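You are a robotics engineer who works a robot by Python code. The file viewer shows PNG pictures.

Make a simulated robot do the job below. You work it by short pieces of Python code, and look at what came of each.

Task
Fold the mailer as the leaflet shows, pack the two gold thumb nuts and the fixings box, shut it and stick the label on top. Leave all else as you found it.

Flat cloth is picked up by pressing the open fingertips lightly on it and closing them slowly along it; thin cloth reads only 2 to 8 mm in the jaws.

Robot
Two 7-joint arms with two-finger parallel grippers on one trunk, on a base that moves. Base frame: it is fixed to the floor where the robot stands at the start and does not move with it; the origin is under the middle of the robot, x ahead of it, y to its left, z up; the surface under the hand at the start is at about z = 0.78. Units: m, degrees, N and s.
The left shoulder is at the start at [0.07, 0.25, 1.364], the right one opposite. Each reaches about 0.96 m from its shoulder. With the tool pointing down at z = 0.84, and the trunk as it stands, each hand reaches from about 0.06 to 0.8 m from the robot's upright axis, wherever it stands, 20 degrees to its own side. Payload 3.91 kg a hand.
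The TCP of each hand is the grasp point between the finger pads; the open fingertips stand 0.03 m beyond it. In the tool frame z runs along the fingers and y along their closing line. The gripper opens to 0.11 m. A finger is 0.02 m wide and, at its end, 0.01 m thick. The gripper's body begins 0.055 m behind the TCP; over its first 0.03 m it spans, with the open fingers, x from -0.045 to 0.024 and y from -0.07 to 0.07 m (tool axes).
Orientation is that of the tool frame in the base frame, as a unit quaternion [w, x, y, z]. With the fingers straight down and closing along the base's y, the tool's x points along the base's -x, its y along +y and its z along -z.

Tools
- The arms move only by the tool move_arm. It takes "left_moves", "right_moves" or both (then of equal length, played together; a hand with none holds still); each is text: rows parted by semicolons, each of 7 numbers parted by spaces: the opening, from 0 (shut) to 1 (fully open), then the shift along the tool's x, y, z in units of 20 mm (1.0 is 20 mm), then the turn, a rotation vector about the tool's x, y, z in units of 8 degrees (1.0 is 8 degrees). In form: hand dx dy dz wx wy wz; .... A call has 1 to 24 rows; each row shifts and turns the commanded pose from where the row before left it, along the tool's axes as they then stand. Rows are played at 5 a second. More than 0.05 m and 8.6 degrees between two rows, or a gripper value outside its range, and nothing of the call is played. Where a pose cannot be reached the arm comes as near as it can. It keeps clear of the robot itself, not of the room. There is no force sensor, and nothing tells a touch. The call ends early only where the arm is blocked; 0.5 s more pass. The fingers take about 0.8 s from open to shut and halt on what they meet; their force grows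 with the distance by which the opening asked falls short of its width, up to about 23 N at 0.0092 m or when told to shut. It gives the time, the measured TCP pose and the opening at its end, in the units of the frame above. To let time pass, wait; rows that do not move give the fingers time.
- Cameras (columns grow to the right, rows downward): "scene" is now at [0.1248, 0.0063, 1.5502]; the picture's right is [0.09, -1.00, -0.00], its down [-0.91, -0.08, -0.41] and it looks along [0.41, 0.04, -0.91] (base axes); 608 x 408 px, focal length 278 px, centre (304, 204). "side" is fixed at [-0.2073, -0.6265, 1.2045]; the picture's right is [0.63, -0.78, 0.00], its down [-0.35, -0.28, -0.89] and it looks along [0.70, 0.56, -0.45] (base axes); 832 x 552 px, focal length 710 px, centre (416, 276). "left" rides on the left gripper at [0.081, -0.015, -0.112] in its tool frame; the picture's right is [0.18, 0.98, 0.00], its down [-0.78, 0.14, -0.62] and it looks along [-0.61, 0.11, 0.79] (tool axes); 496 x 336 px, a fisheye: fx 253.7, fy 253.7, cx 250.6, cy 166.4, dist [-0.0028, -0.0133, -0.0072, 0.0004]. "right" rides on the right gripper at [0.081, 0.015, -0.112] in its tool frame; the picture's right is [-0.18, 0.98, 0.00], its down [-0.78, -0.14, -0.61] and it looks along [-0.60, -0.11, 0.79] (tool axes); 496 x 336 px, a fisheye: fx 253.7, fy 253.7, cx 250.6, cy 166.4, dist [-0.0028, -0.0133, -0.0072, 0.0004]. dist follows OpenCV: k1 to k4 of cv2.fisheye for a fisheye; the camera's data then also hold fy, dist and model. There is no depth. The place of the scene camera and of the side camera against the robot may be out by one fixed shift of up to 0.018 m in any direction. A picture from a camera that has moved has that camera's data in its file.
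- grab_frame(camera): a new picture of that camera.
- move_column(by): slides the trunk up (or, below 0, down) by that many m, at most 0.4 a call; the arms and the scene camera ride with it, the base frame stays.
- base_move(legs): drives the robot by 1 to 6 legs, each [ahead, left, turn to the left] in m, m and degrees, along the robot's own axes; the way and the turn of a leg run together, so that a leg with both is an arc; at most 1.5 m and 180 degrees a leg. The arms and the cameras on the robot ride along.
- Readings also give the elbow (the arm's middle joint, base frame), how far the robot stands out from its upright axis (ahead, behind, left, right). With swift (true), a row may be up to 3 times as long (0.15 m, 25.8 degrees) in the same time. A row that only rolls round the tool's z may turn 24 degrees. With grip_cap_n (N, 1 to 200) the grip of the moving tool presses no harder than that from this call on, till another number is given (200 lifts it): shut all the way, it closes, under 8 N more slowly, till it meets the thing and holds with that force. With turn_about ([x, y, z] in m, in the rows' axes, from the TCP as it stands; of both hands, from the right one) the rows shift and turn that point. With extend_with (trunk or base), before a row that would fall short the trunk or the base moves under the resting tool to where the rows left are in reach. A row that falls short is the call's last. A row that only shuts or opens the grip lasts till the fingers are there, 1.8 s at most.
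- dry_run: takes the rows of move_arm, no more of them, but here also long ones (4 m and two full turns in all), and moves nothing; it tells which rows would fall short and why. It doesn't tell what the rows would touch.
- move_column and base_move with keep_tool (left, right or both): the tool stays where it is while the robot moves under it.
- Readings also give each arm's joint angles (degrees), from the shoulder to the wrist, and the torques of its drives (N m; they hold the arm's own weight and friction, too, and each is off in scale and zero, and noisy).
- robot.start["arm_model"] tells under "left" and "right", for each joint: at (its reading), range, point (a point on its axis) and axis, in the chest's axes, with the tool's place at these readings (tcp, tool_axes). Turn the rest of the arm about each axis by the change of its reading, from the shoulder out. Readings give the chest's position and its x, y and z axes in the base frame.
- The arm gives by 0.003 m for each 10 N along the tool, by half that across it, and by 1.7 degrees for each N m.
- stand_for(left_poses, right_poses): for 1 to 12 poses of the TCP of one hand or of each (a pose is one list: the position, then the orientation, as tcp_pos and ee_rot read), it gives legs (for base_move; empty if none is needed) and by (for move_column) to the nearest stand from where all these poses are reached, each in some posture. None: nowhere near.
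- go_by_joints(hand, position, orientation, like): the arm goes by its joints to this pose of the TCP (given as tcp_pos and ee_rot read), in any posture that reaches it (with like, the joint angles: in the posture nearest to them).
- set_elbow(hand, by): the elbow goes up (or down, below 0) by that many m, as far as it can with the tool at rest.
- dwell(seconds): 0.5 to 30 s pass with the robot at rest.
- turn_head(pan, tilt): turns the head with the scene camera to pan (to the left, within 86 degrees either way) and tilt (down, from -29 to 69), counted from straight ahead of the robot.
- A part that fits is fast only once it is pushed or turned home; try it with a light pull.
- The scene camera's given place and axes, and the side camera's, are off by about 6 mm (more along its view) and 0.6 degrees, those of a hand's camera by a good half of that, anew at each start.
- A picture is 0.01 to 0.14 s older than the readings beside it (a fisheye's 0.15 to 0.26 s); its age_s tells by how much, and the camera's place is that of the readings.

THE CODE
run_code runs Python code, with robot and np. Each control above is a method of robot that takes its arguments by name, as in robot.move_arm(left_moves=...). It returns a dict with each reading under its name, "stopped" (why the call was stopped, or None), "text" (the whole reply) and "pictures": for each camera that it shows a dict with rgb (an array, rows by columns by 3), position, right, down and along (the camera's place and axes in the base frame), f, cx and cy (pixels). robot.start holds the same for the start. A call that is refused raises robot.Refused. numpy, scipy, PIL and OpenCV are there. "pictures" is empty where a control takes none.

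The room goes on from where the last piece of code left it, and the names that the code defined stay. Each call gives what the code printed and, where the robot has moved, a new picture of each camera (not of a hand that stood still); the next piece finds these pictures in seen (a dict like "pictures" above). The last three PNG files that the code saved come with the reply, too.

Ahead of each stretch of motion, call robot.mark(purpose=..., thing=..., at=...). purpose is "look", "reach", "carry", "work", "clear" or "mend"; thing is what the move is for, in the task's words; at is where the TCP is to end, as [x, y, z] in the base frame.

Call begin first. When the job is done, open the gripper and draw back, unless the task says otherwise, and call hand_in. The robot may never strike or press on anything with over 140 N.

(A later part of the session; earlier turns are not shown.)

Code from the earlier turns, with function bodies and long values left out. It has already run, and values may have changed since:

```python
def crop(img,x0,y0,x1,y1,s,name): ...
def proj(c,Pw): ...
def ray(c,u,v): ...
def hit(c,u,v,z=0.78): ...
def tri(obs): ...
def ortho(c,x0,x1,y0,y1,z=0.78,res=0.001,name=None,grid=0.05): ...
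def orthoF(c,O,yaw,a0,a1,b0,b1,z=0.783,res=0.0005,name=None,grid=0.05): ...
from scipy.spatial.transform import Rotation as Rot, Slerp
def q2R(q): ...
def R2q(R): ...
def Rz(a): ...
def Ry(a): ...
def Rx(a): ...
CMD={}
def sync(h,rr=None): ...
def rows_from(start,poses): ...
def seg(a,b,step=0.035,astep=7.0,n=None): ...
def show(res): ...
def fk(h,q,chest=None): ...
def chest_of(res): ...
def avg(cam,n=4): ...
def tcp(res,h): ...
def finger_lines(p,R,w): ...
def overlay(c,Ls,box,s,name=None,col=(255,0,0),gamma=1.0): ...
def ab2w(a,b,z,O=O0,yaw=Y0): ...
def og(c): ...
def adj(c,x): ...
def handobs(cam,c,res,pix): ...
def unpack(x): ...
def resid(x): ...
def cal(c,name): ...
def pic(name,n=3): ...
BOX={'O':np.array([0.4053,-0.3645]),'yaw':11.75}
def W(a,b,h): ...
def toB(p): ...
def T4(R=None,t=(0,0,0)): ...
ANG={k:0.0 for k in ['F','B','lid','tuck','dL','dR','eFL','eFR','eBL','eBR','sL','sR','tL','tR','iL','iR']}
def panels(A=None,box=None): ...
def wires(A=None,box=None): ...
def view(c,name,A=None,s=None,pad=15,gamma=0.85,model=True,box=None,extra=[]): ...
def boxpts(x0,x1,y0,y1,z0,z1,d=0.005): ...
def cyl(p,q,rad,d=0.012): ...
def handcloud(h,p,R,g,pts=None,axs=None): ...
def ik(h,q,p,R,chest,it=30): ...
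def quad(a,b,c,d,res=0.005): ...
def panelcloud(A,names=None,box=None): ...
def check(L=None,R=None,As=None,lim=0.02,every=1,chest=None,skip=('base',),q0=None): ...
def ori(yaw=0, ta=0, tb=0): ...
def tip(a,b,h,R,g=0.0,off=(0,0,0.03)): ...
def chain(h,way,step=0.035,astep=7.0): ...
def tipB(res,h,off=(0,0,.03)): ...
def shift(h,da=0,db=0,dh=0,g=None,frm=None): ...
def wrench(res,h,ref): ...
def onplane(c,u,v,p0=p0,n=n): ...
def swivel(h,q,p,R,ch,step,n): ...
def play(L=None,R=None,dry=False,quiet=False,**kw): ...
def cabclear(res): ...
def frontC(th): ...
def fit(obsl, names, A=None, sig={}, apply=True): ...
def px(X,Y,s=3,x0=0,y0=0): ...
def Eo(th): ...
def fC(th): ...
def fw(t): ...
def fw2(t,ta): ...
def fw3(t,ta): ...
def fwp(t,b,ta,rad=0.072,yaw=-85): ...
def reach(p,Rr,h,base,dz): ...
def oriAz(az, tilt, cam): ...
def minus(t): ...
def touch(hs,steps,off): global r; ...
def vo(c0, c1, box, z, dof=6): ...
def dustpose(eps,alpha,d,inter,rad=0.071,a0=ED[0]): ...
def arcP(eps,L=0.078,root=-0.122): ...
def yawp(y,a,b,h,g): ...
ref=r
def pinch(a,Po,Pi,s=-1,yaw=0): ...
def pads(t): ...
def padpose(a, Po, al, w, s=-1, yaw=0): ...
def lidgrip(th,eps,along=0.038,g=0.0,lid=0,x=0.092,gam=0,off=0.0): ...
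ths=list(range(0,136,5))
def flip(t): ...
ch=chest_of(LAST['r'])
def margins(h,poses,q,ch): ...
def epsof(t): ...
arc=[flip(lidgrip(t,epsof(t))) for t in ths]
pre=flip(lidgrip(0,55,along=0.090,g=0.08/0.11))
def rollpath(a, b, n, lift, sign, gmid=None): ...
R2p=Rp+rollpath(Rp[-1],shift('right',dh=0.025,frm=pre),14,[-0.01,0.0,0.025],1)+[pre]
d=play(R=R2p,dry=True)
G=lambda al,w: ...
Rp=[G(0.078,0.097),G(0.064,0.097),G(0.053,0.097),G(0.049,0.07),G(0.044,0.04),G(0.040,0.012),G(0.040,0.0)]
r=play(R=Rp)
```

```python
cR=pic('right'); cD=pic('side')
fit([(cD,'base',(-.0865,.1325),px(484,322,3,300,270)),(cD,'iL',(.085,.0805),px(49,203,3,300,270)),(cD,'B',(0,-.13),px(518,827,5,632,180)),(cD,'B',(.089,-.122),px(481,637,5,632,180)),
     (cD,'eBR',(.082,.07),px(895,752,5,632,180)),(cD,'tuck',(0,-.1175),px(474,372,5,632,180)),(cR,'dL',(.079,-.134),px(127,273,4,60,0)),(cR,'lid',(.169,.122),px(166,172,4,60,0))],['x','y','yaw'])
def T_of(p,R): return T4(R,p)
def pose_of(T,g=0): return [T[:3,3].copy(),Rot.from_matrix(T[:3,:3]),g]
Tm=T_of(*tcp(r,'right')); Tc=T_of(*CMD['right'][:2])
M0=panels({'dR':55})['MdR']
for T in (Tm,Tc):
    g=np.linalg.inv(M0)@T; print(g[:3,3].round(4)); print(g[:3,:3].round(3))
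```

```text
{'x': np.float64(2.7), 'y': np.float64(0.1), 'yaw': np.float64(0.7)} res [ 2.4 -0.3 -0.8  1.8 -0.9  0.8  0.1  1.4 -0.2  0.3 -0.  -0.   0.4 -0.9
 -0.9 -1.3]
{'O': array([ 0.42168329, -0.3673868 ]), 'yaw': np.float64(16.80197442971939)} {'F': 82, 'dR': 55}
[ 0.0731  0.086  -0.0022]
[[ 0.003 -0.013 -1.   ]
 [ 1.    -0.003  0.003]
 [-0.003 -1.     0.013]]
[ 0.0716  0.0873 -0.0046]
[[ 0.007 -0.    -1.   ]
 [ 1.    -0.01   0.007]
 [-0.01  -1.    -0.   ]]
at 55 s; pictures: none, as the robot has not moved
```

```python
LG=lambda t,g=0.0,e=None,lid=0: flip(lidgrip(t,epsof(t) if e is None else e,along=0.0425,x=0.0865,g=g,lid=lid))
ths=[1,4,9,15,22,29,36,43,50,57,64,70]
Rp=[LG(t) for t in ths]
check(None,Rp,As=[{'B':t,'dR':epsof(t)} for t in ths],lim=0.02,skip=('base','dR','sL','tL','iL'),every=3)
d=play(R=Rp,dry=True)
robot.mark(purpose="work",thing="mailer back wall",at=list(LG(135)[0]))
r=play(R=Rp); print(wrench(r,'left',ref))
ANG.update(B=70,dR=epsof(70))
view(pic('scene'),'a.png'); view(pic('side'),'b.png',box=(300,60,832,480),s=2); view(pic('right'),'c.png',box=(0,0,496,250),s=3);
```

```text
left q [ 25.  36. -90. 127.   3. -59.  37.] elbow [0.4   0.309 0.971]
right q [ 19.  28.  -2.  82. 105. -89. 118.] elbow [ 0.161 -0.569  0.949]
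clear
every row is in reach
t 58.0 chest z 1.2757
left [ 0.3402 -0.1638  0.8138] err mm [-0.9 -1.   5.4] deg [-0.6 -0.  -0.1] w 0.0609 q [24.2, 36.6, -90.2, 128.1, 2.0, -59.0, 37.1] elb [0.3978, 0.3103, 0.9729] tq [6.96, 5.66, 3.18, 4.82, -0.1, -0.65, 0.16]
right [ 0.5724 -0.5122  0.963 ] err mm [-2.1 -3.1 -0.5] deg [-0.3 -0.4 -0.3] w 0.0025 q [18.4, 29.2, -2.4, 83.4, 105.6, -87.9, 117.6] elb [0.157, -0.576, 0.9496] tq [16.43, 11.06, 7.91, 6.31, 1.97, -0.47, -0.05]
[ 1.   1.3 -0.9]
a.png box (178, 126, 413, 408) scale 3
b.png box (300, 60, 832, 480) scale 2
c.png box (0, 0, 496, 250) scale 3
at 58 s; pictures: scene, right, side, a.png, b.png, c.png
```

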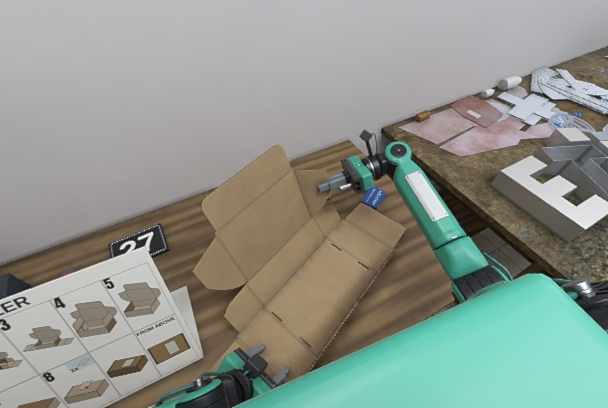

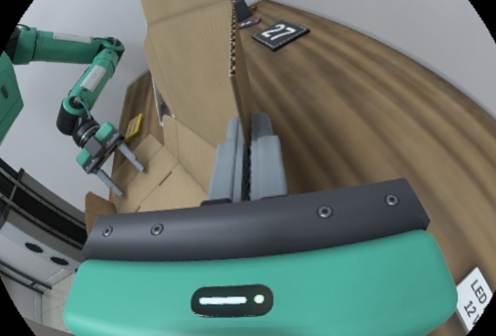

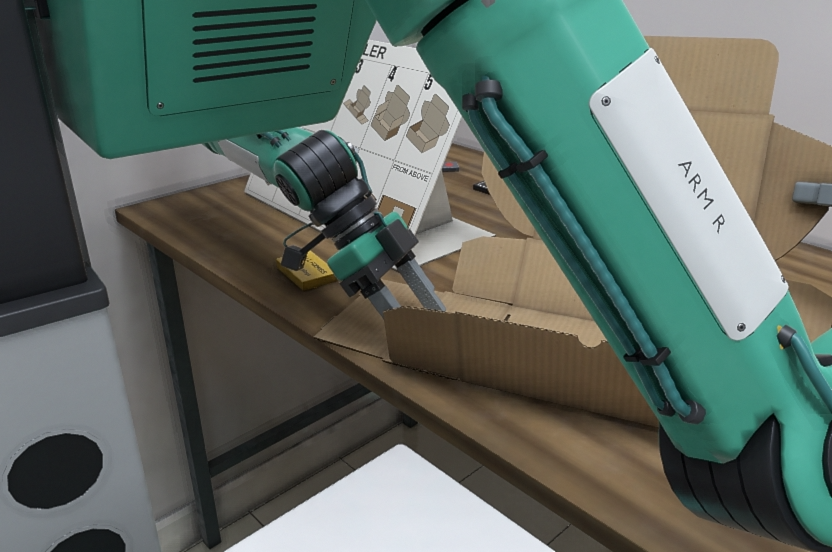

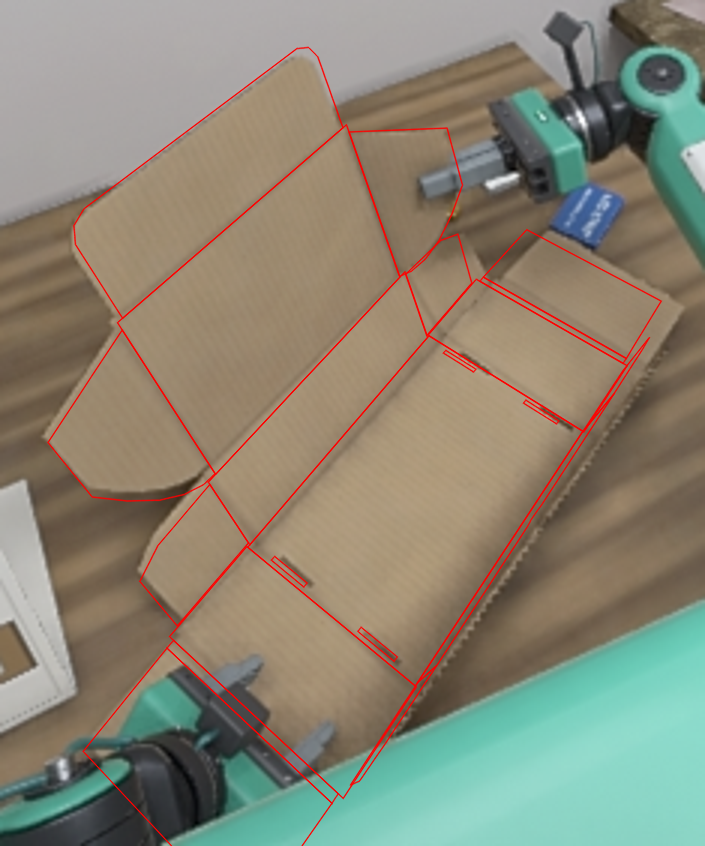

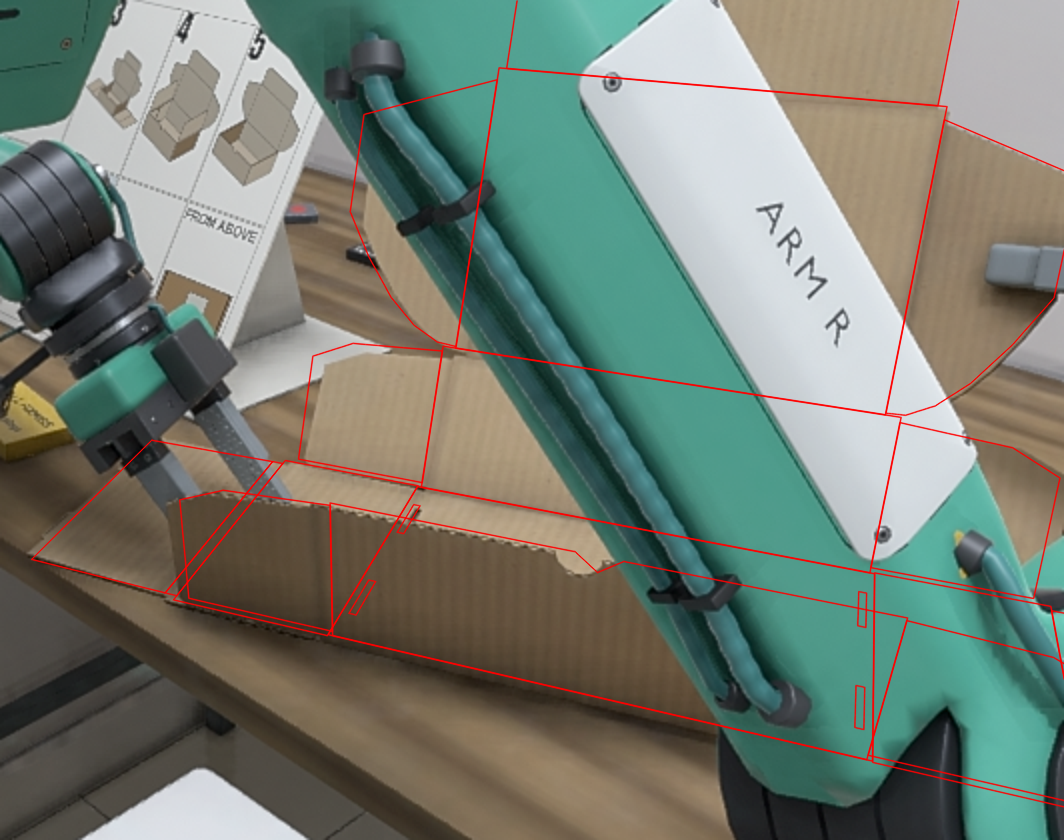

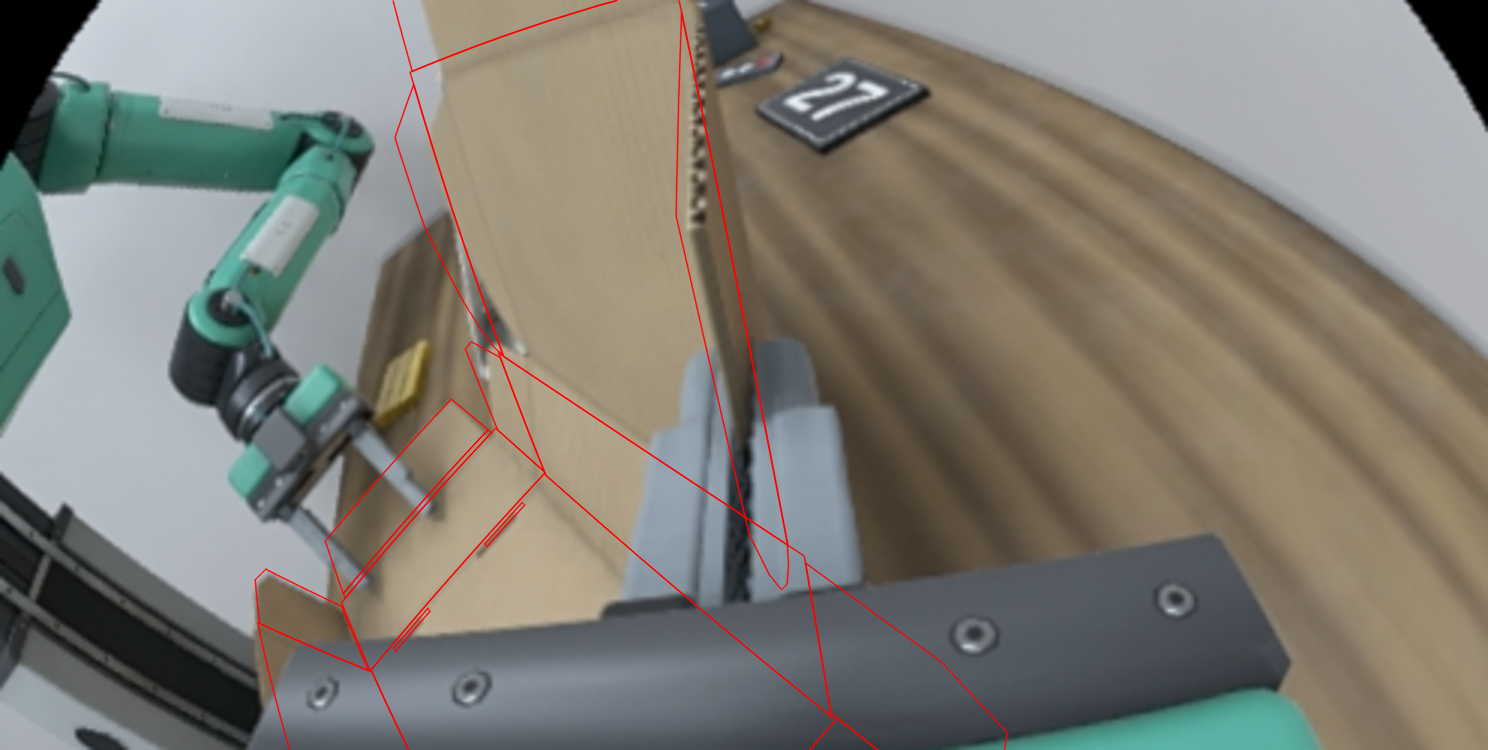

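```python
cS=pic('scene'); cD=pic('side'); cR=pic('right')
S_=lambda X,Y: px(X,Y,3,178,126); D_=lambda X,Y: px(X,Y,2,300,60)
ob=[(cS,'base',(.0457,-.1265),S_(475,363)),(cS,'base',(-.0457,-.1265),S_(556,418)),(cS,'base',(.0457,.1265),S_(298,573)),(cS,'base',(-.0457,.1265),S_(385,648)),
    (cS,'iR',(.085,-.0805),S_(684,310)),(cS,'lid',(.169,.122),S_(114,322)),(cS,'dL',(.079,-.134),S_(44,436)),(cS,'lid',(.169,-.122),S_(346,126)),
    (cD,'eBL',(.082,-.07),D_(325,366)),(cD,'B',(.089,.122),D_(455,354)),(cD,'lid',(.169,-.122),D_(948,110)),(cD,'iL',(.085,.0805),D_(33,560))]
fit(ob,['x','y','yaw','B','lid'],apply=False)
crop(cS['rgb'],250,180,420,330,7,'a.png')
```

```text
{'x': np.float64(-8.6), 'y': np.float64(-3.3), 'yaw': np.float64(-1.0), 'B': np.float64(-10.3), 'lid': np.float64(9.9)} res [-1.8  0.9 -1.6  0.  -0.6  0.6 -0.3  0.5 -3.5 -0.7  0.6 -1.3  0.7 -0.4
 -0.2  0.1 -2.9 -2.7  3.5  0.   1.6  4.1 -3.1  1. ]
at 58 s; pictures: a.png
```

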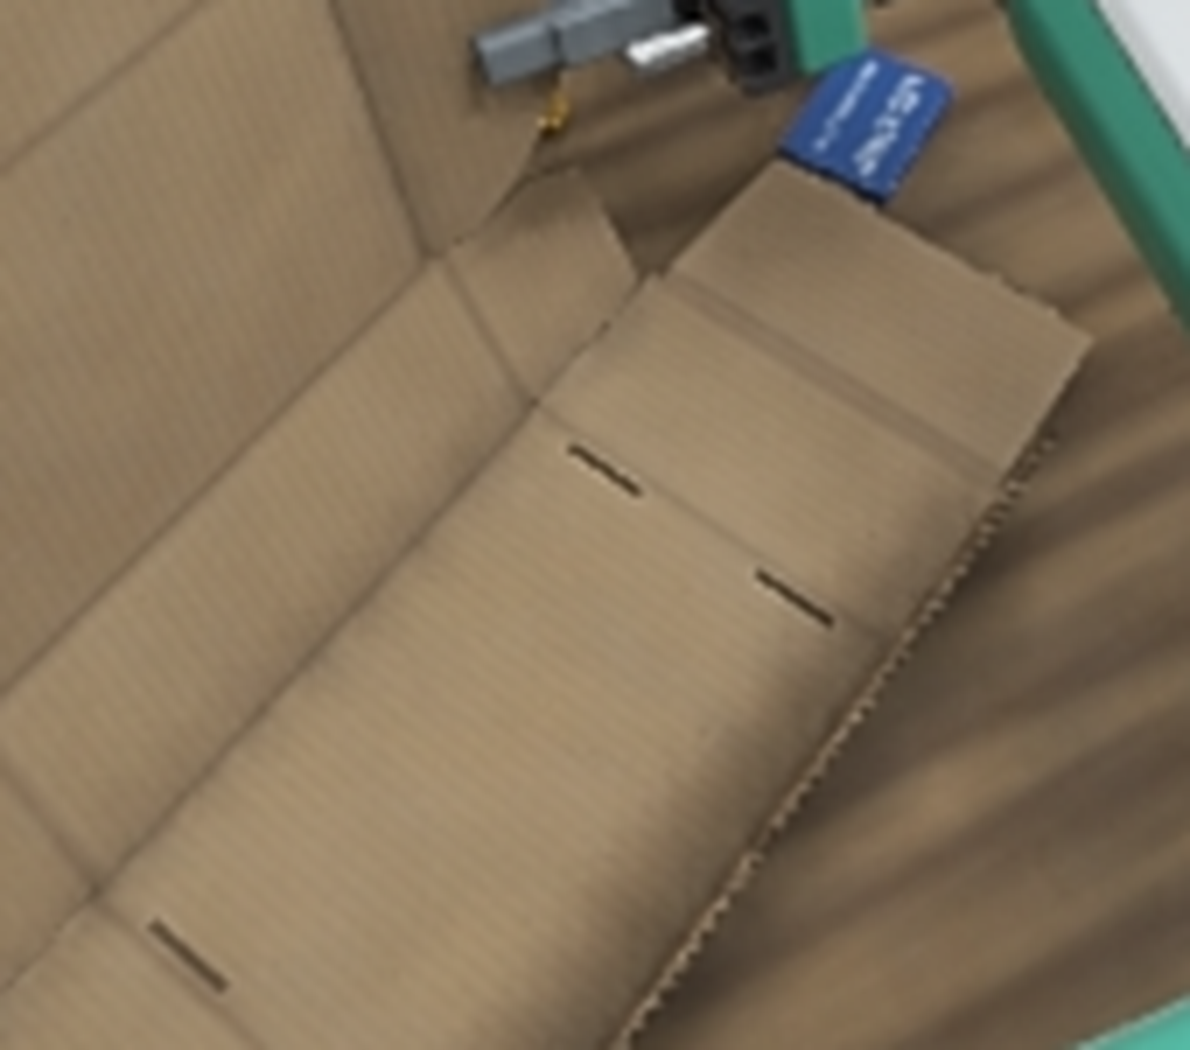

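```python
BOX['O']=BOX['O']+[-0.008,-0.001]; BOX['yaw']-=1.0
ANG.update(B=60,lid=10)
def lead(t): return np.interp(t,[60,80,140],[11,15,15])
def eps2(t): return np.interp(t,[60,80,105,132],[39,28,5,-12])
ths=[64,70,77,84,91,98,105,112,119,126,132]
Rp=[LG(t,e=eps2(t),lid=lead(t)) for t in ths]
print(np.linalg.norm(Rp[0][0]-CMD['right'][0]),np.degrees((Rp[0][1]*CMD['right'][1].inv()).magnitude()),toB(Rp[0][0])-toB(CMD['right'][0]))
for k in (4,8,11): check(None,Rp[:k],As=[{'B':t,'dR':eps2(t),'lid':lead(t)} for t in ths],lim=0.04,skip=('base','dR','sL','tL','iL'))
print(*margins('right',Rp,r['right_joint angles'],chest_of(r)))
d=play(R=Rp,dry=True)
```

```text
0.011817357236213407 5.938662841795944 [-0.01000445 -0.00228961 -0.00585821]
left q [ 25.  36. -90. 127.   3. -59.  37.] elbow [0.399 0.309 0.973]
right q [  18.   26.    3.   72.  119. -107.   86.] elbow [ 0.159 -0.558  0.942]
left fing - eFL 29mm@0; left body - eFL 27mm@0; left cam - table 40mm@0
left q [ 25.  36. -90. 127.   3. -59.  37.] elbow [0.399 0.309 0.973]
right q [  32.   45.  -39.   63.  139. -115.   38.] elbow [ 0.171 -0.659  1.036]
left fing - eFL 29mm@0; left body - eFL 27mm@0; left cam - table 40mm@0; left body - eBL 27mm@7; left fing - eBL 33mm@7; left body - dL 40mm@7
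left q [ 25.  36. -90. 127.   3. -59.  37.] elbow [0.399 0.309 0.973]
right q [  34.   51.  -48.   68.  133. -113.   10.] elbow [ 0.156 -0.682  1.063]
left fing - eFL 29mm@0; left body - eFL 27mm@0; left cam - table 40mm@0; left body - eBL 27mm@7; left fing - eBL 12mm@10; left body - dL 18mm@10
[83. 49. 98. 61. 25.  0. 61.] 0.0001 [  34.   51.  -48.   68.  133. -113.   10.] {'fing': np.float64(0.11), 'body': np.float64(0.058), 'cam': np.float64(0.167), 'arm': np.float64(0.092)}
every row is in reach
at 58 s; pictures: scene, side
```

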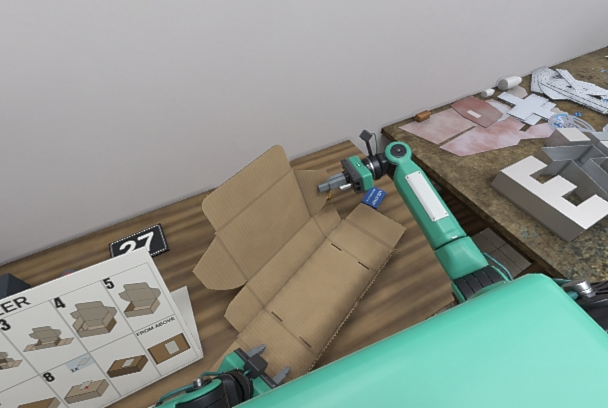

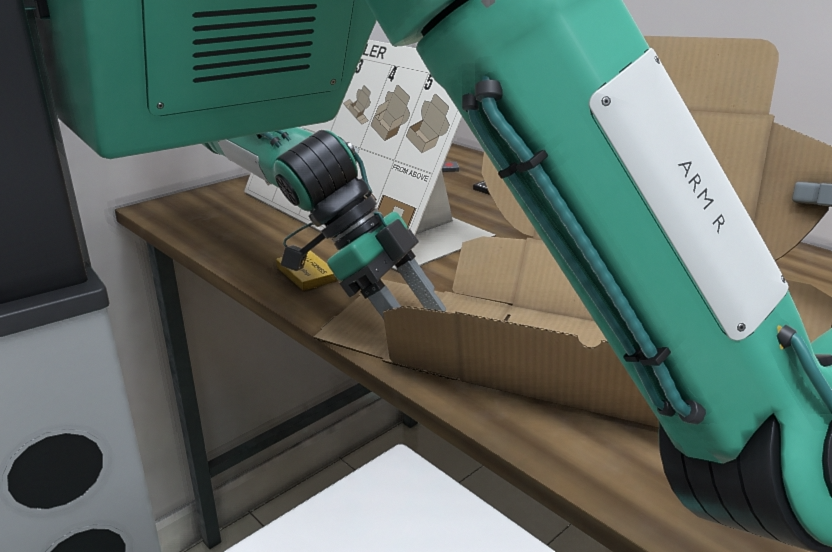

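```python
robot.mark(purpose="work",thing="mailer back wall",at=list(Rp[-1][0]))
r=play([shift('left',dh=-0.003)],Rp[:7]); print(wrench(r,'left',ref),cabclear(r))
ANG.update(B=105,dR=eps2(105),lid=15)
view(pic('scene'),'a.png'); view(pic('left'),'b.png',box=(0,0,496,250),s=3); view(pic('right'),'c.png',box=(0,0,496,250),s=3);
```

```text
Traceback (most recent call last):
  File "code59", line 3, in <module>
    r=play([shift('left',dh=-0.003)],Rp[:7]); print(wrench(r,'left',ref),cabclear(r))
  File "code25", line 4, in play
    res=_play(L,R,dry,True,**kw)
  File "code9", line 15, in play
    res=robot.move_arm(**a,**kw); LAST['r']=res
Refused: row 3 steps farther than a row can; nothing moved
at 58 s; pictures: scene, side
```

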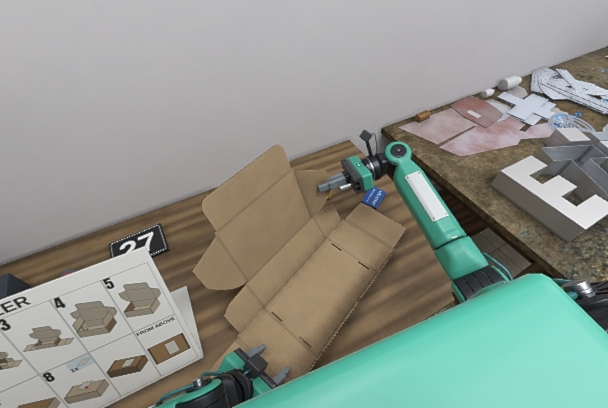

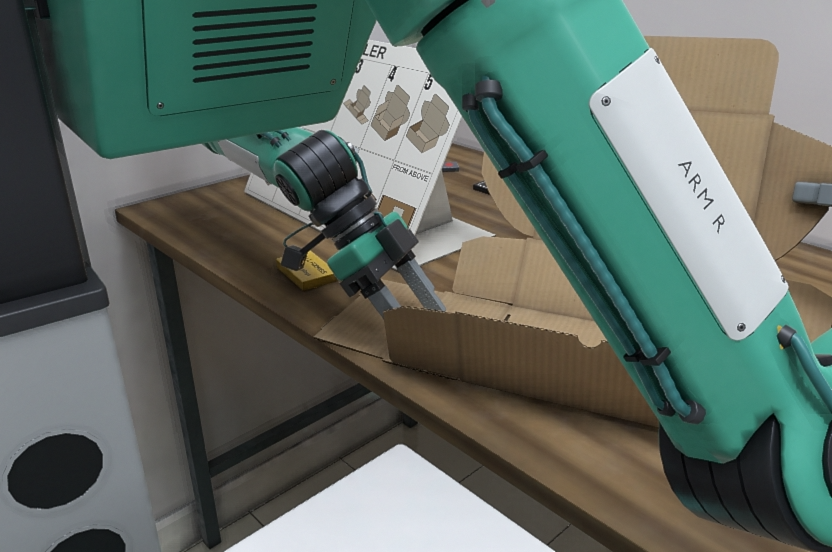

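```python
ths=[64,69,74,79,84,89,94,99,105]
Rp=[LG(t,e=eps2(t),lid=lead(t)) for t in ths]
r=play([shift('left',dh=-0.003)],Rp); print(wrench(r,'left',ref),cabclear(r))
ANG.update(B=105,dR=eps2(105),lid=15)
view(pic('scene'),'a.png'); view(pic('left'),'b.png',box=(0,0,496,250),s=3); view(pic('right'),'c.png',box=(0,0,496,250),s=3);
```

```text
t 60.2 chest z 1.2755
left [ 0.34   -0.1634  0.8136] err mm [-1.1 -0.6  8.2] deg [-0.3 -0.1  0.2] w 0.0609 q [24.0, 36.6, -90.1, 128.1, 1.8, -59.1, 37.2] elb [0.3983, 0.3109, 0.971] tq [6.44, 5.01, 1.8, 2.72, 0.31, -0.33, 0.05]
right [ 0.4817 -0.5545  0.9444] err mm [-1.  -3.6  1.9] deg [ 0.8  0.2 -0.6] w 0.0023 q [26.4, 40.2, -24.9, 64.4, 135.5, -115.5, 51.8] elb [0.1625, -0.6346, 1.0048] tq [15.73, 10.84, 9.13, 4.84, 0.51, -0.47, -0.13]
[-1.  -3.3 -7.3] 0.093
a.png box (191, 181, 416, 408) scale 4
b.png box (0, 0, 496, 250) scale 3
c.png box (0, 0, 496, 250) scale 3
at 60 s; pictures: scene, right, side, a.png, b.png, c.png
```

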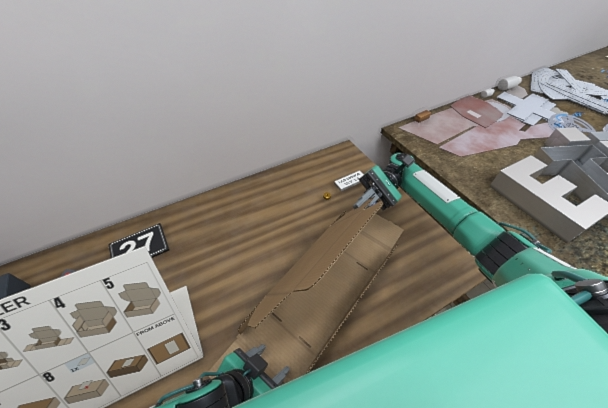

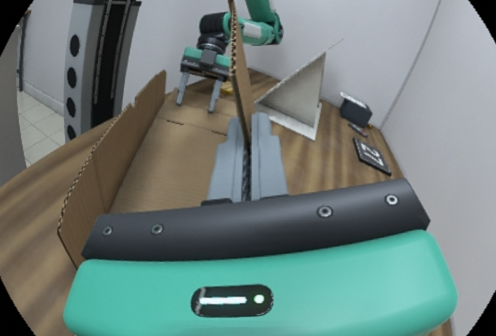

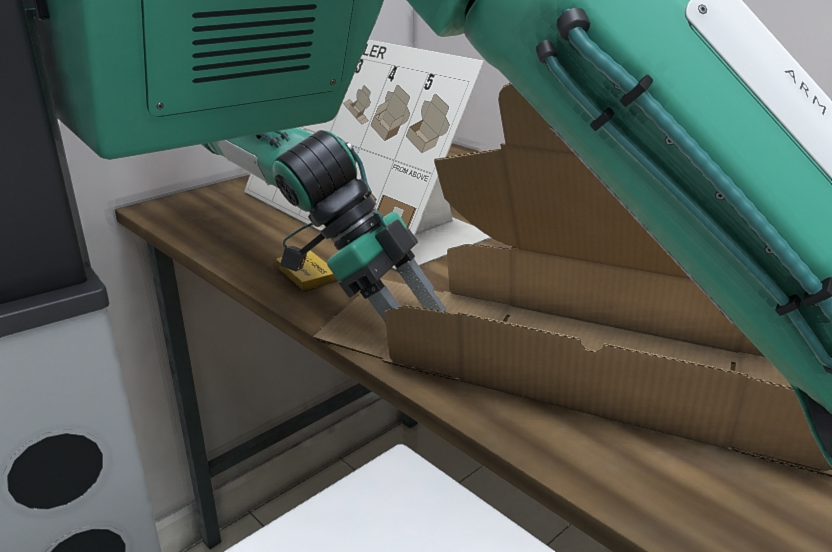

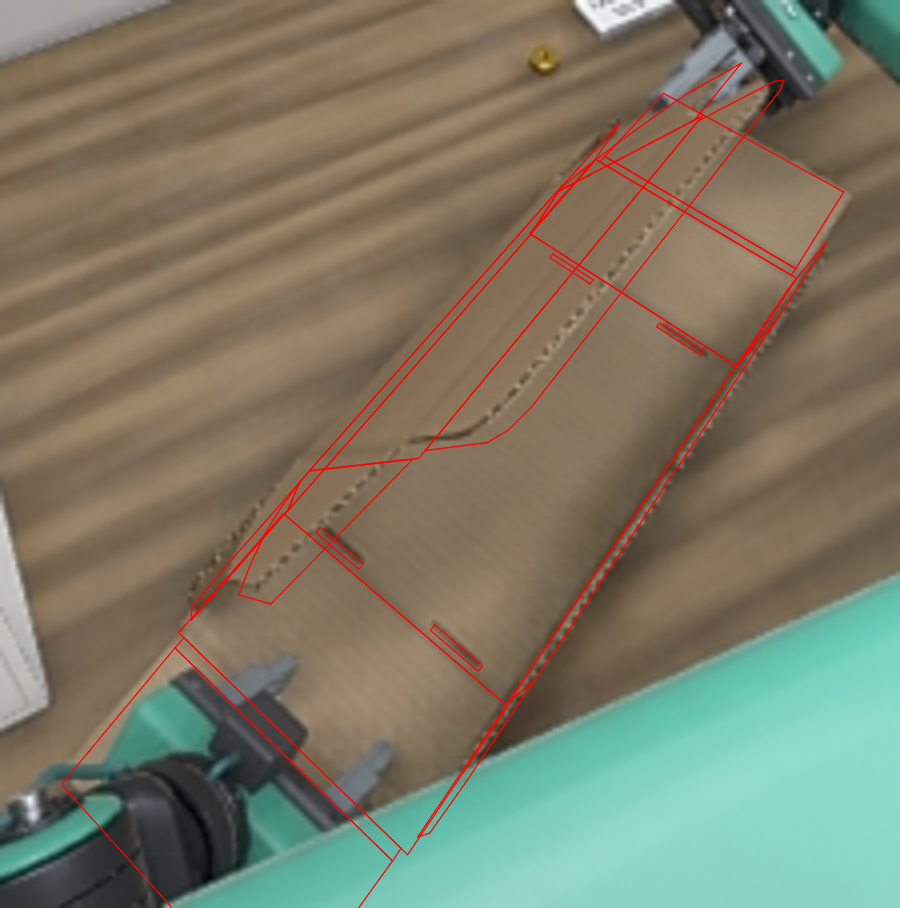

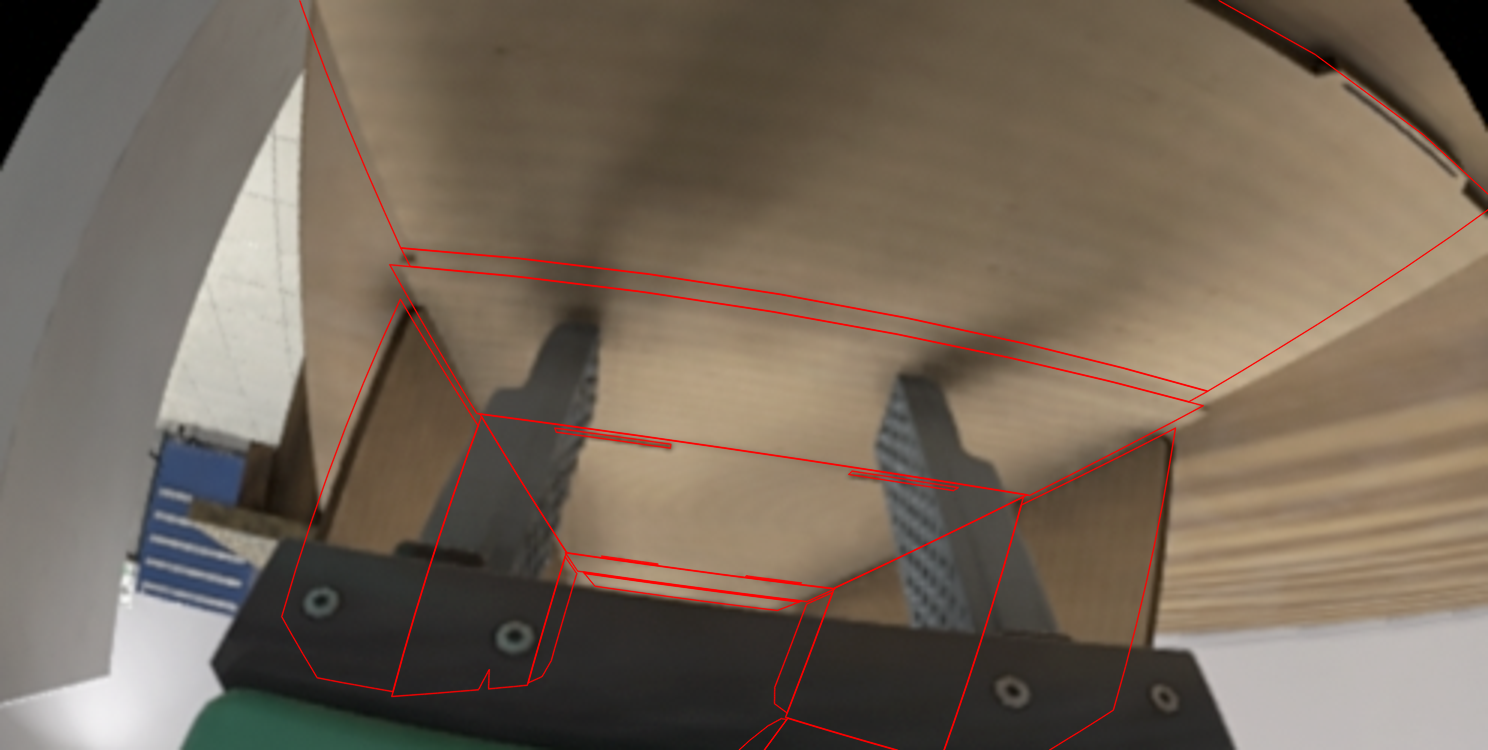

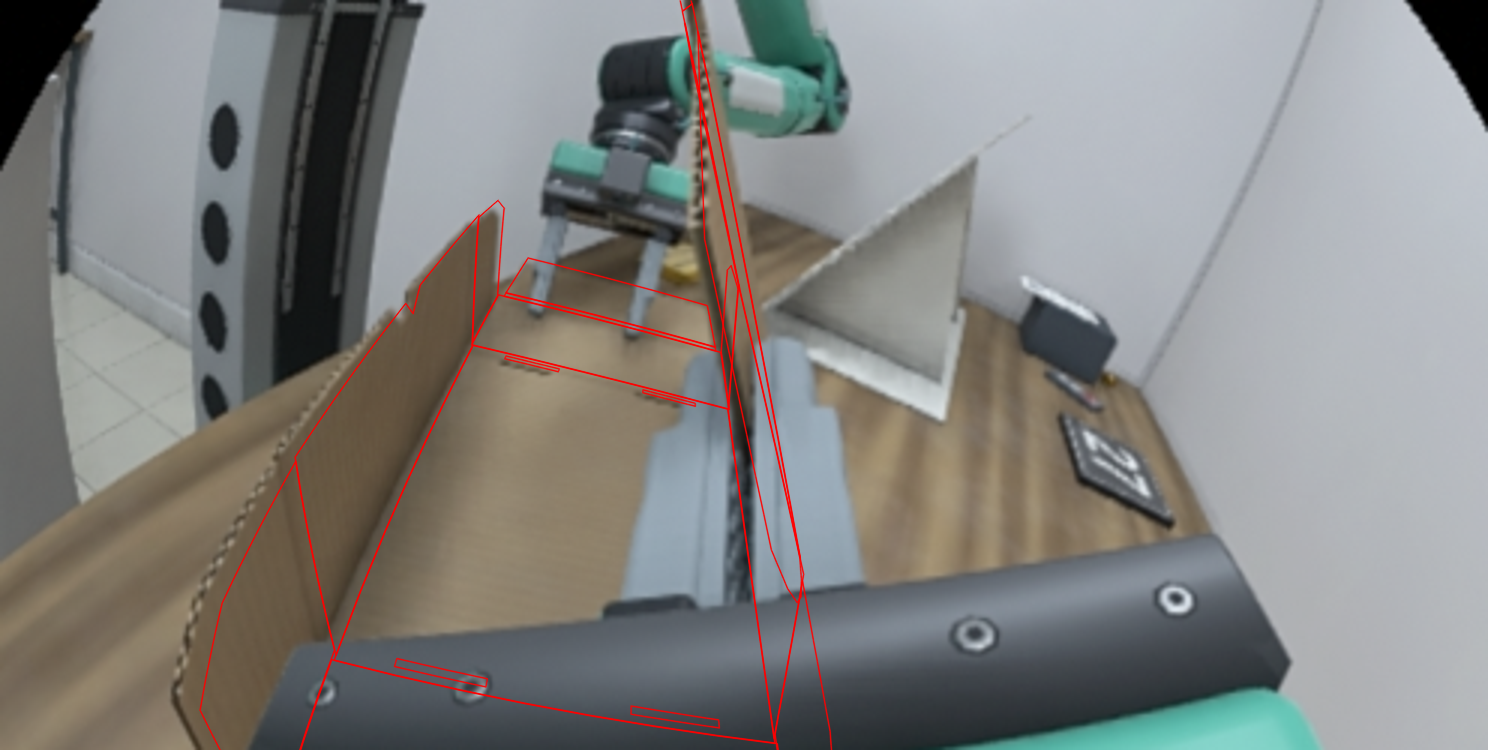

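```python
ths=[110,115,120,125,130,134,134]
Rp=[LG(t,e=eps2(t),lid=14) for t in ths]
r=play(R=Rp); print(wrench(r,'left',ref),cabclear(r))
ANG.update(B=134,dR=eps2(134),lid=14)
view(pic('side'),'a.png',box=(300,60,832,480),s=2); view(pic('left'),'b.png',box=(0,0,496,250),s=3); view(pic('right'),'c.png',box=(0,0,496,250),s=3);
```

```text
t 61.8 chest z 1.2745
left [ 0.3402 -0.1636  0.8136] err mm [-0.9 -0.8  8.2] deg [-0.4 -0.   0.3] w 0.0609 q [24.1, 36.6, -90.0, 128.2, 1.9, -59.2, 37.3] elb [0.3994, 0.3118, 0.9695] tq [6.44, 5.31, 2.14, 2.64, 0.2, -0.43, -0.02]
right [ 0.4274 -0.568   0.9097] err mm [-0.7 -3.7  1.5] deg [0.9 0.1 0. ] w 0.0023 q [31.3, 50.5, -44.3, 68.5, 131.6, -114.6, 9.3] elb [0.15, -0.6804, 1.0518] tq [15.06, 9.83, 8.31, 4.01, 0.39, 0.59, -0.02]
[-0.4 -3.  -7.1] 0.092
a.png box (300, 60, 832, 480) scale 2
b.png box (0, 0, 496, 250) scale 3
c.png box (0, 0, 496, 250) scale 3
at 62 s; pictures: scene, right, side, a.png, b.png, c.png
```

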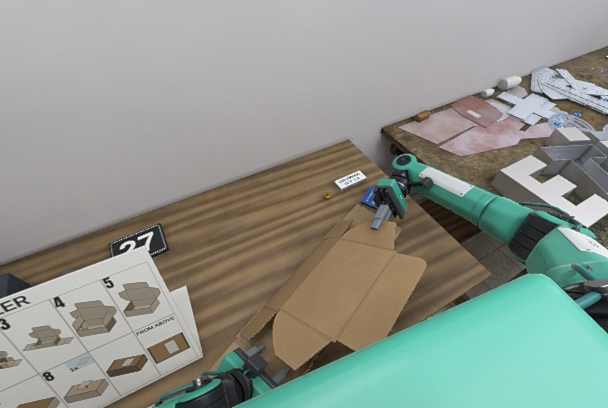

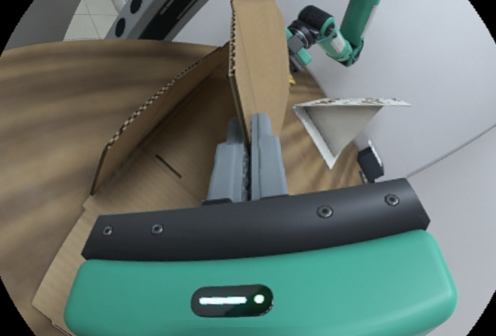

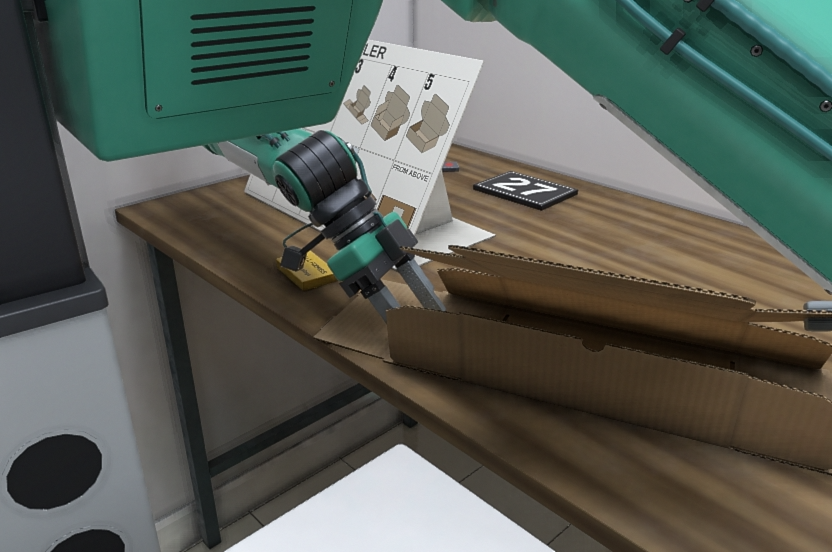

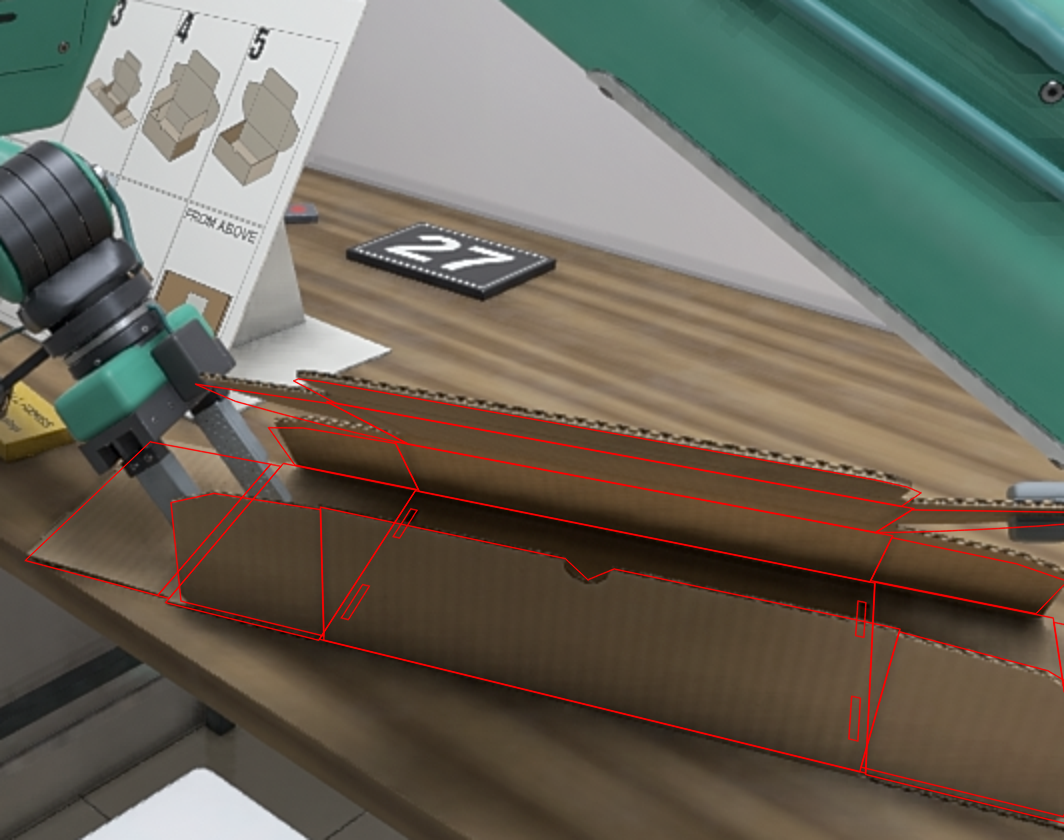

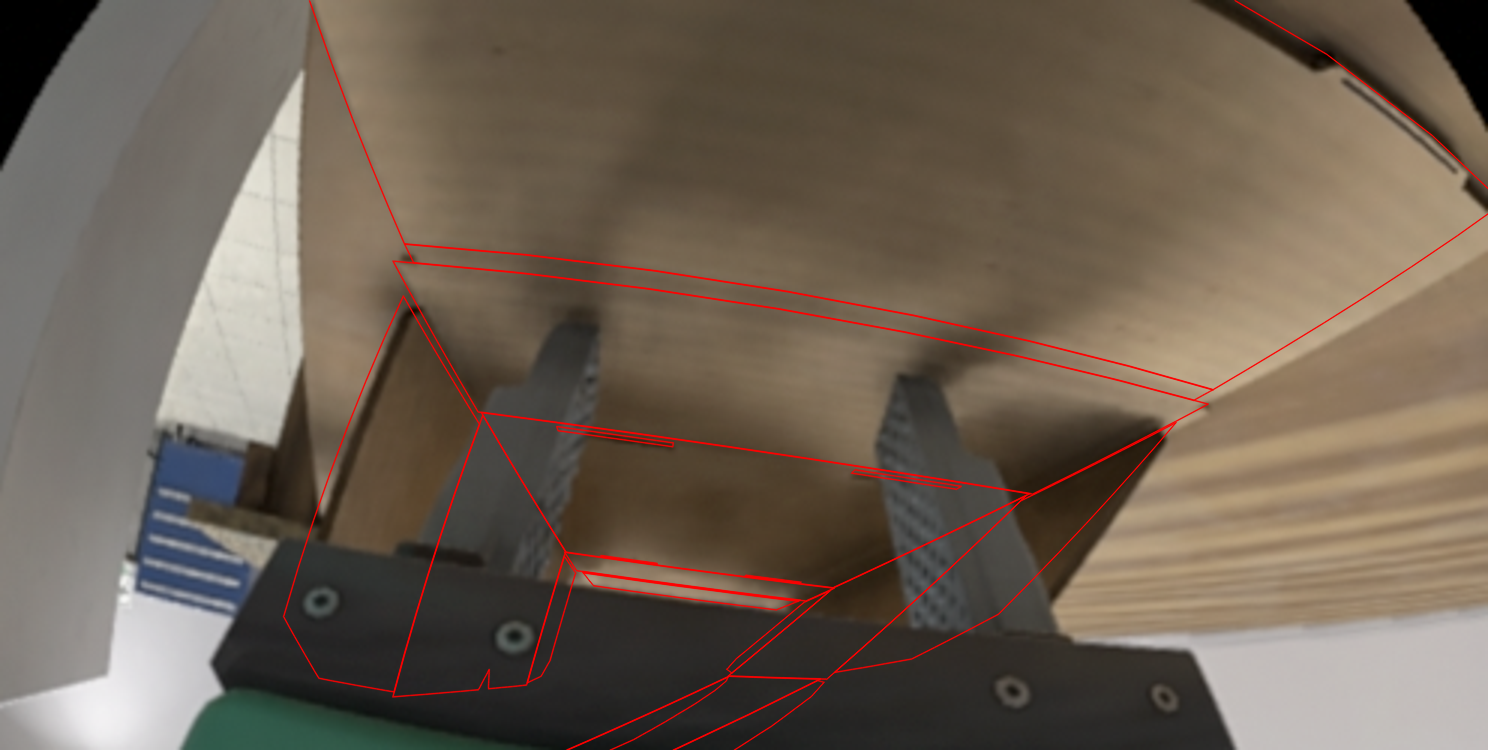

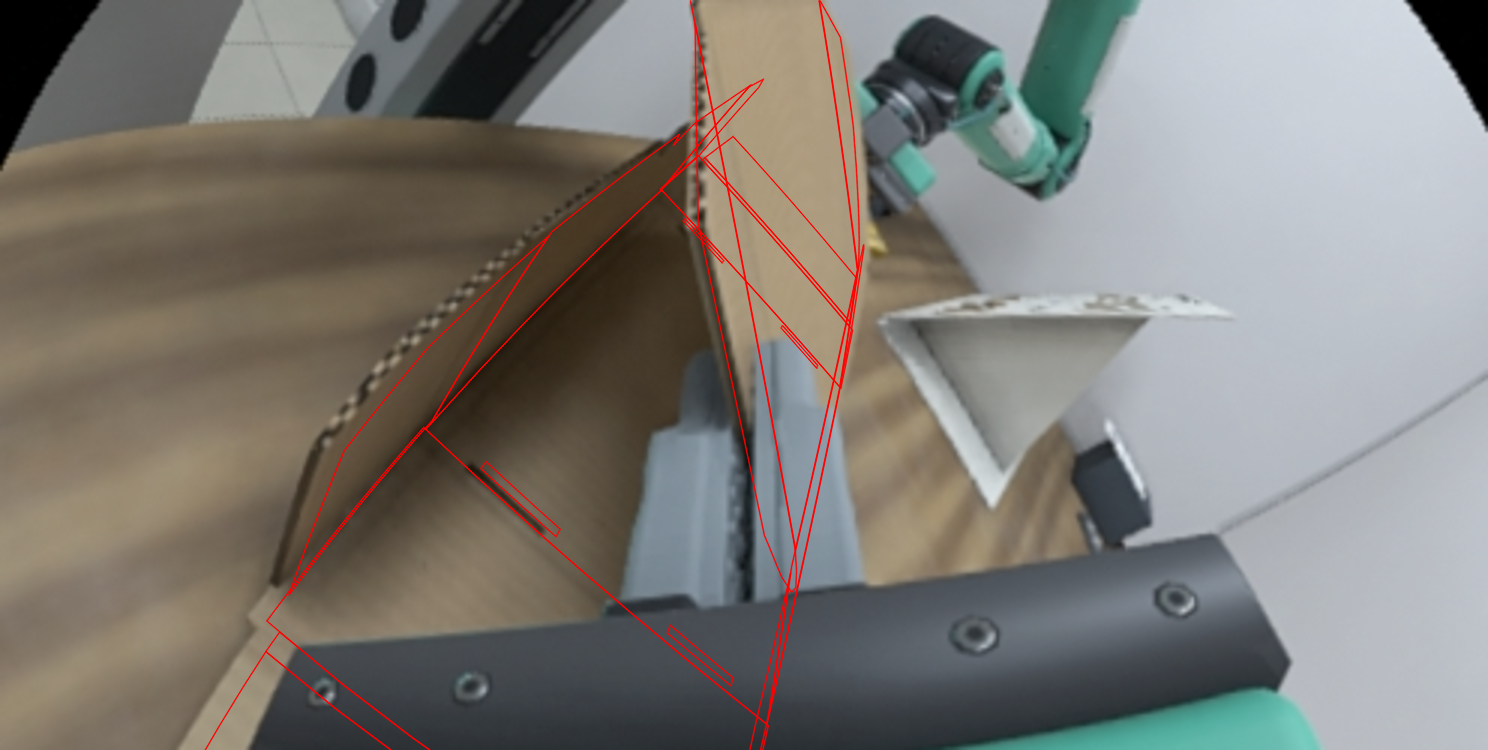

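```python
seq=[(129,12,-10),(124,10,-7),(118,8,-3),(112,7,1),(106,5,5),(100,4,9),(95,2,12),(90,1,14),(86,0,15)]
Rp=[LG(t,e=e,lid=l) for t,l,e in seq]; Rp.append(LG(86,g=0.5,e=15))
print(*margins('right',Rp,r['right_joint angles'],chest_of(r)))
d=play(R=Rp,dry=True)
if 'every row' in d['text']:
    robot.mark(purpose="work",thing="mailer back wall",at=list(Rp[-1][0]))
    r=play(R=Rp+[Rp[-1]]*2); print(cabclear(r))
    ANG.update(B=86,dR=10,lid=0)
    view(pic('side'),'a.png',box=(300,0,832,480),s=2); view(pic('scene'),'b.png'); view(pic('right'),'c.png',box=(0,0,496,250),s=3);
```

```text
[101.  71.  91.  61.  11.   0.  95.] 0.0 [ 43.  48. -56.  64. 152. -94.  77.] {'fing': np.float64(0.165), 'body': np.float64(0.13), 'cam': np.float64(0.211), 'arm': np.float64(0.115)}
every row is in reach
Traceback (most recent call last):
  File "code62", line 8, in <module>
    r=play(R=Rp+[Rp[-1]]*2); print(cabclear(r))
  File "code25", line 4, in play
    res=_play(L,R,dry,True,**kw)
  File "code9", line 15, in play
    res=robot.move_arm(**a,**kw); LAST['r']=res
Refused: row 3 steps farther than a row can; nothing moved
at 62 s; pictures: scene, side
```

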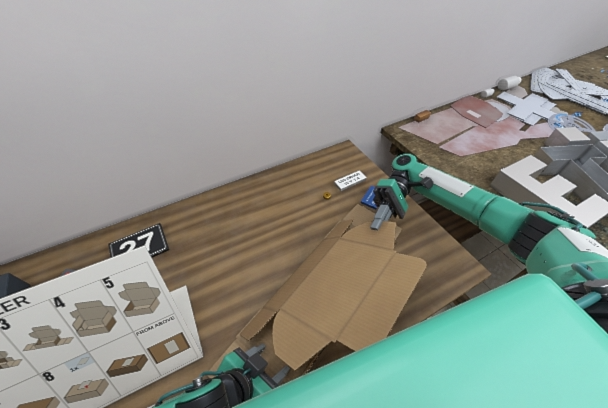

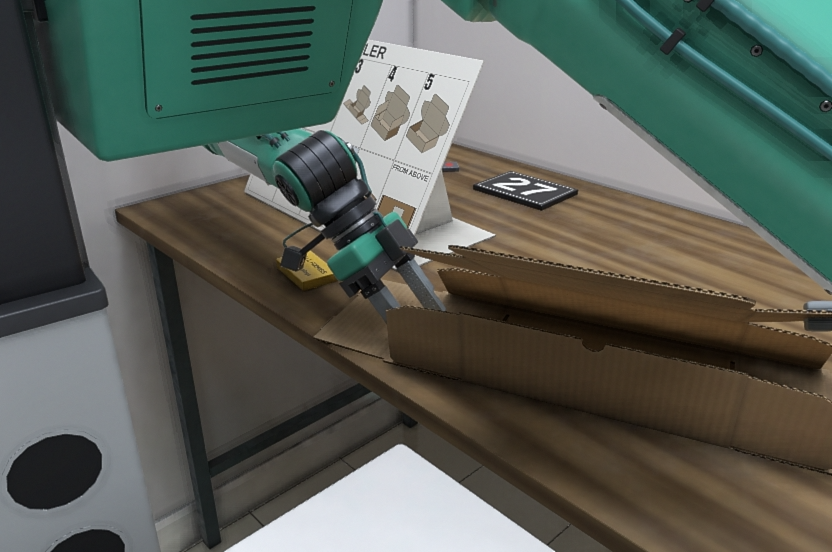

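```python
def fine(h,poses,step=0.048,astep=8.4): return chain(h,poses,step,astep)
seq=[(129,12,-11),(124,11,-8),(119,9,-5),(114,8,-2),(109,6,1),(104,5,5),(99,4,8),(94,2,11),(90,1,14),(86,0,15)]
Rp=fine('right',[LG(t,e=e,lid=l) for t,l,e in seq]); print(len(Rp)); Rp.append(LG(86,g=0.5,e=15))
r=play(R=Rp+[Rp[-1]]*2); print(cabclear(r))
ANG.update(B=86,dR=10,lid=0)
view(pic('side'),'a.png',box=(300,0,832,480),s=2); view(pic('scene'),'b.png'); view(pic('right'),'c.png',box=(0,0,496,250),s=3);
```

```text
10
t 65.5 chest z 1.2767
left [ 0.3402 -0.1636  0.8136] err mm [-0.9 -0.8  8.2] deg [-0.6 -0.1  0.3] w 0.0609 q [23.9, 36.5, -90.0, 128.1, 1.7, -59.1, 37.3] elb [0.3975, 0.3131, 0.9676] tq [6.58, 5.8, 2.29, 2.68, 0.14, -0.62, -0.01]
right [ 0.5433 -0.532   0.9589] err mm [-2.  -0.7 -0.9] deg [-0.  -0.2  0.4] w 0.0546 q [40.7, 48.1, -53.3, 65.9, 150.7, -94.4, 78.1] elb [0.1924, -0.6784, 1.0727] tq [20.15, 10.59, 12.17, 2.78, 1.3, -0.45, -0.29]
0.137
a.png box (300, 0, 832, 480) scale 2
b.png box (191, 137, 416, 408) scale 4
c.png box (0, 0, 496, 250) scale 3
at 66 s; pictures: scene, right, side, a.png, b.png, c.png
```

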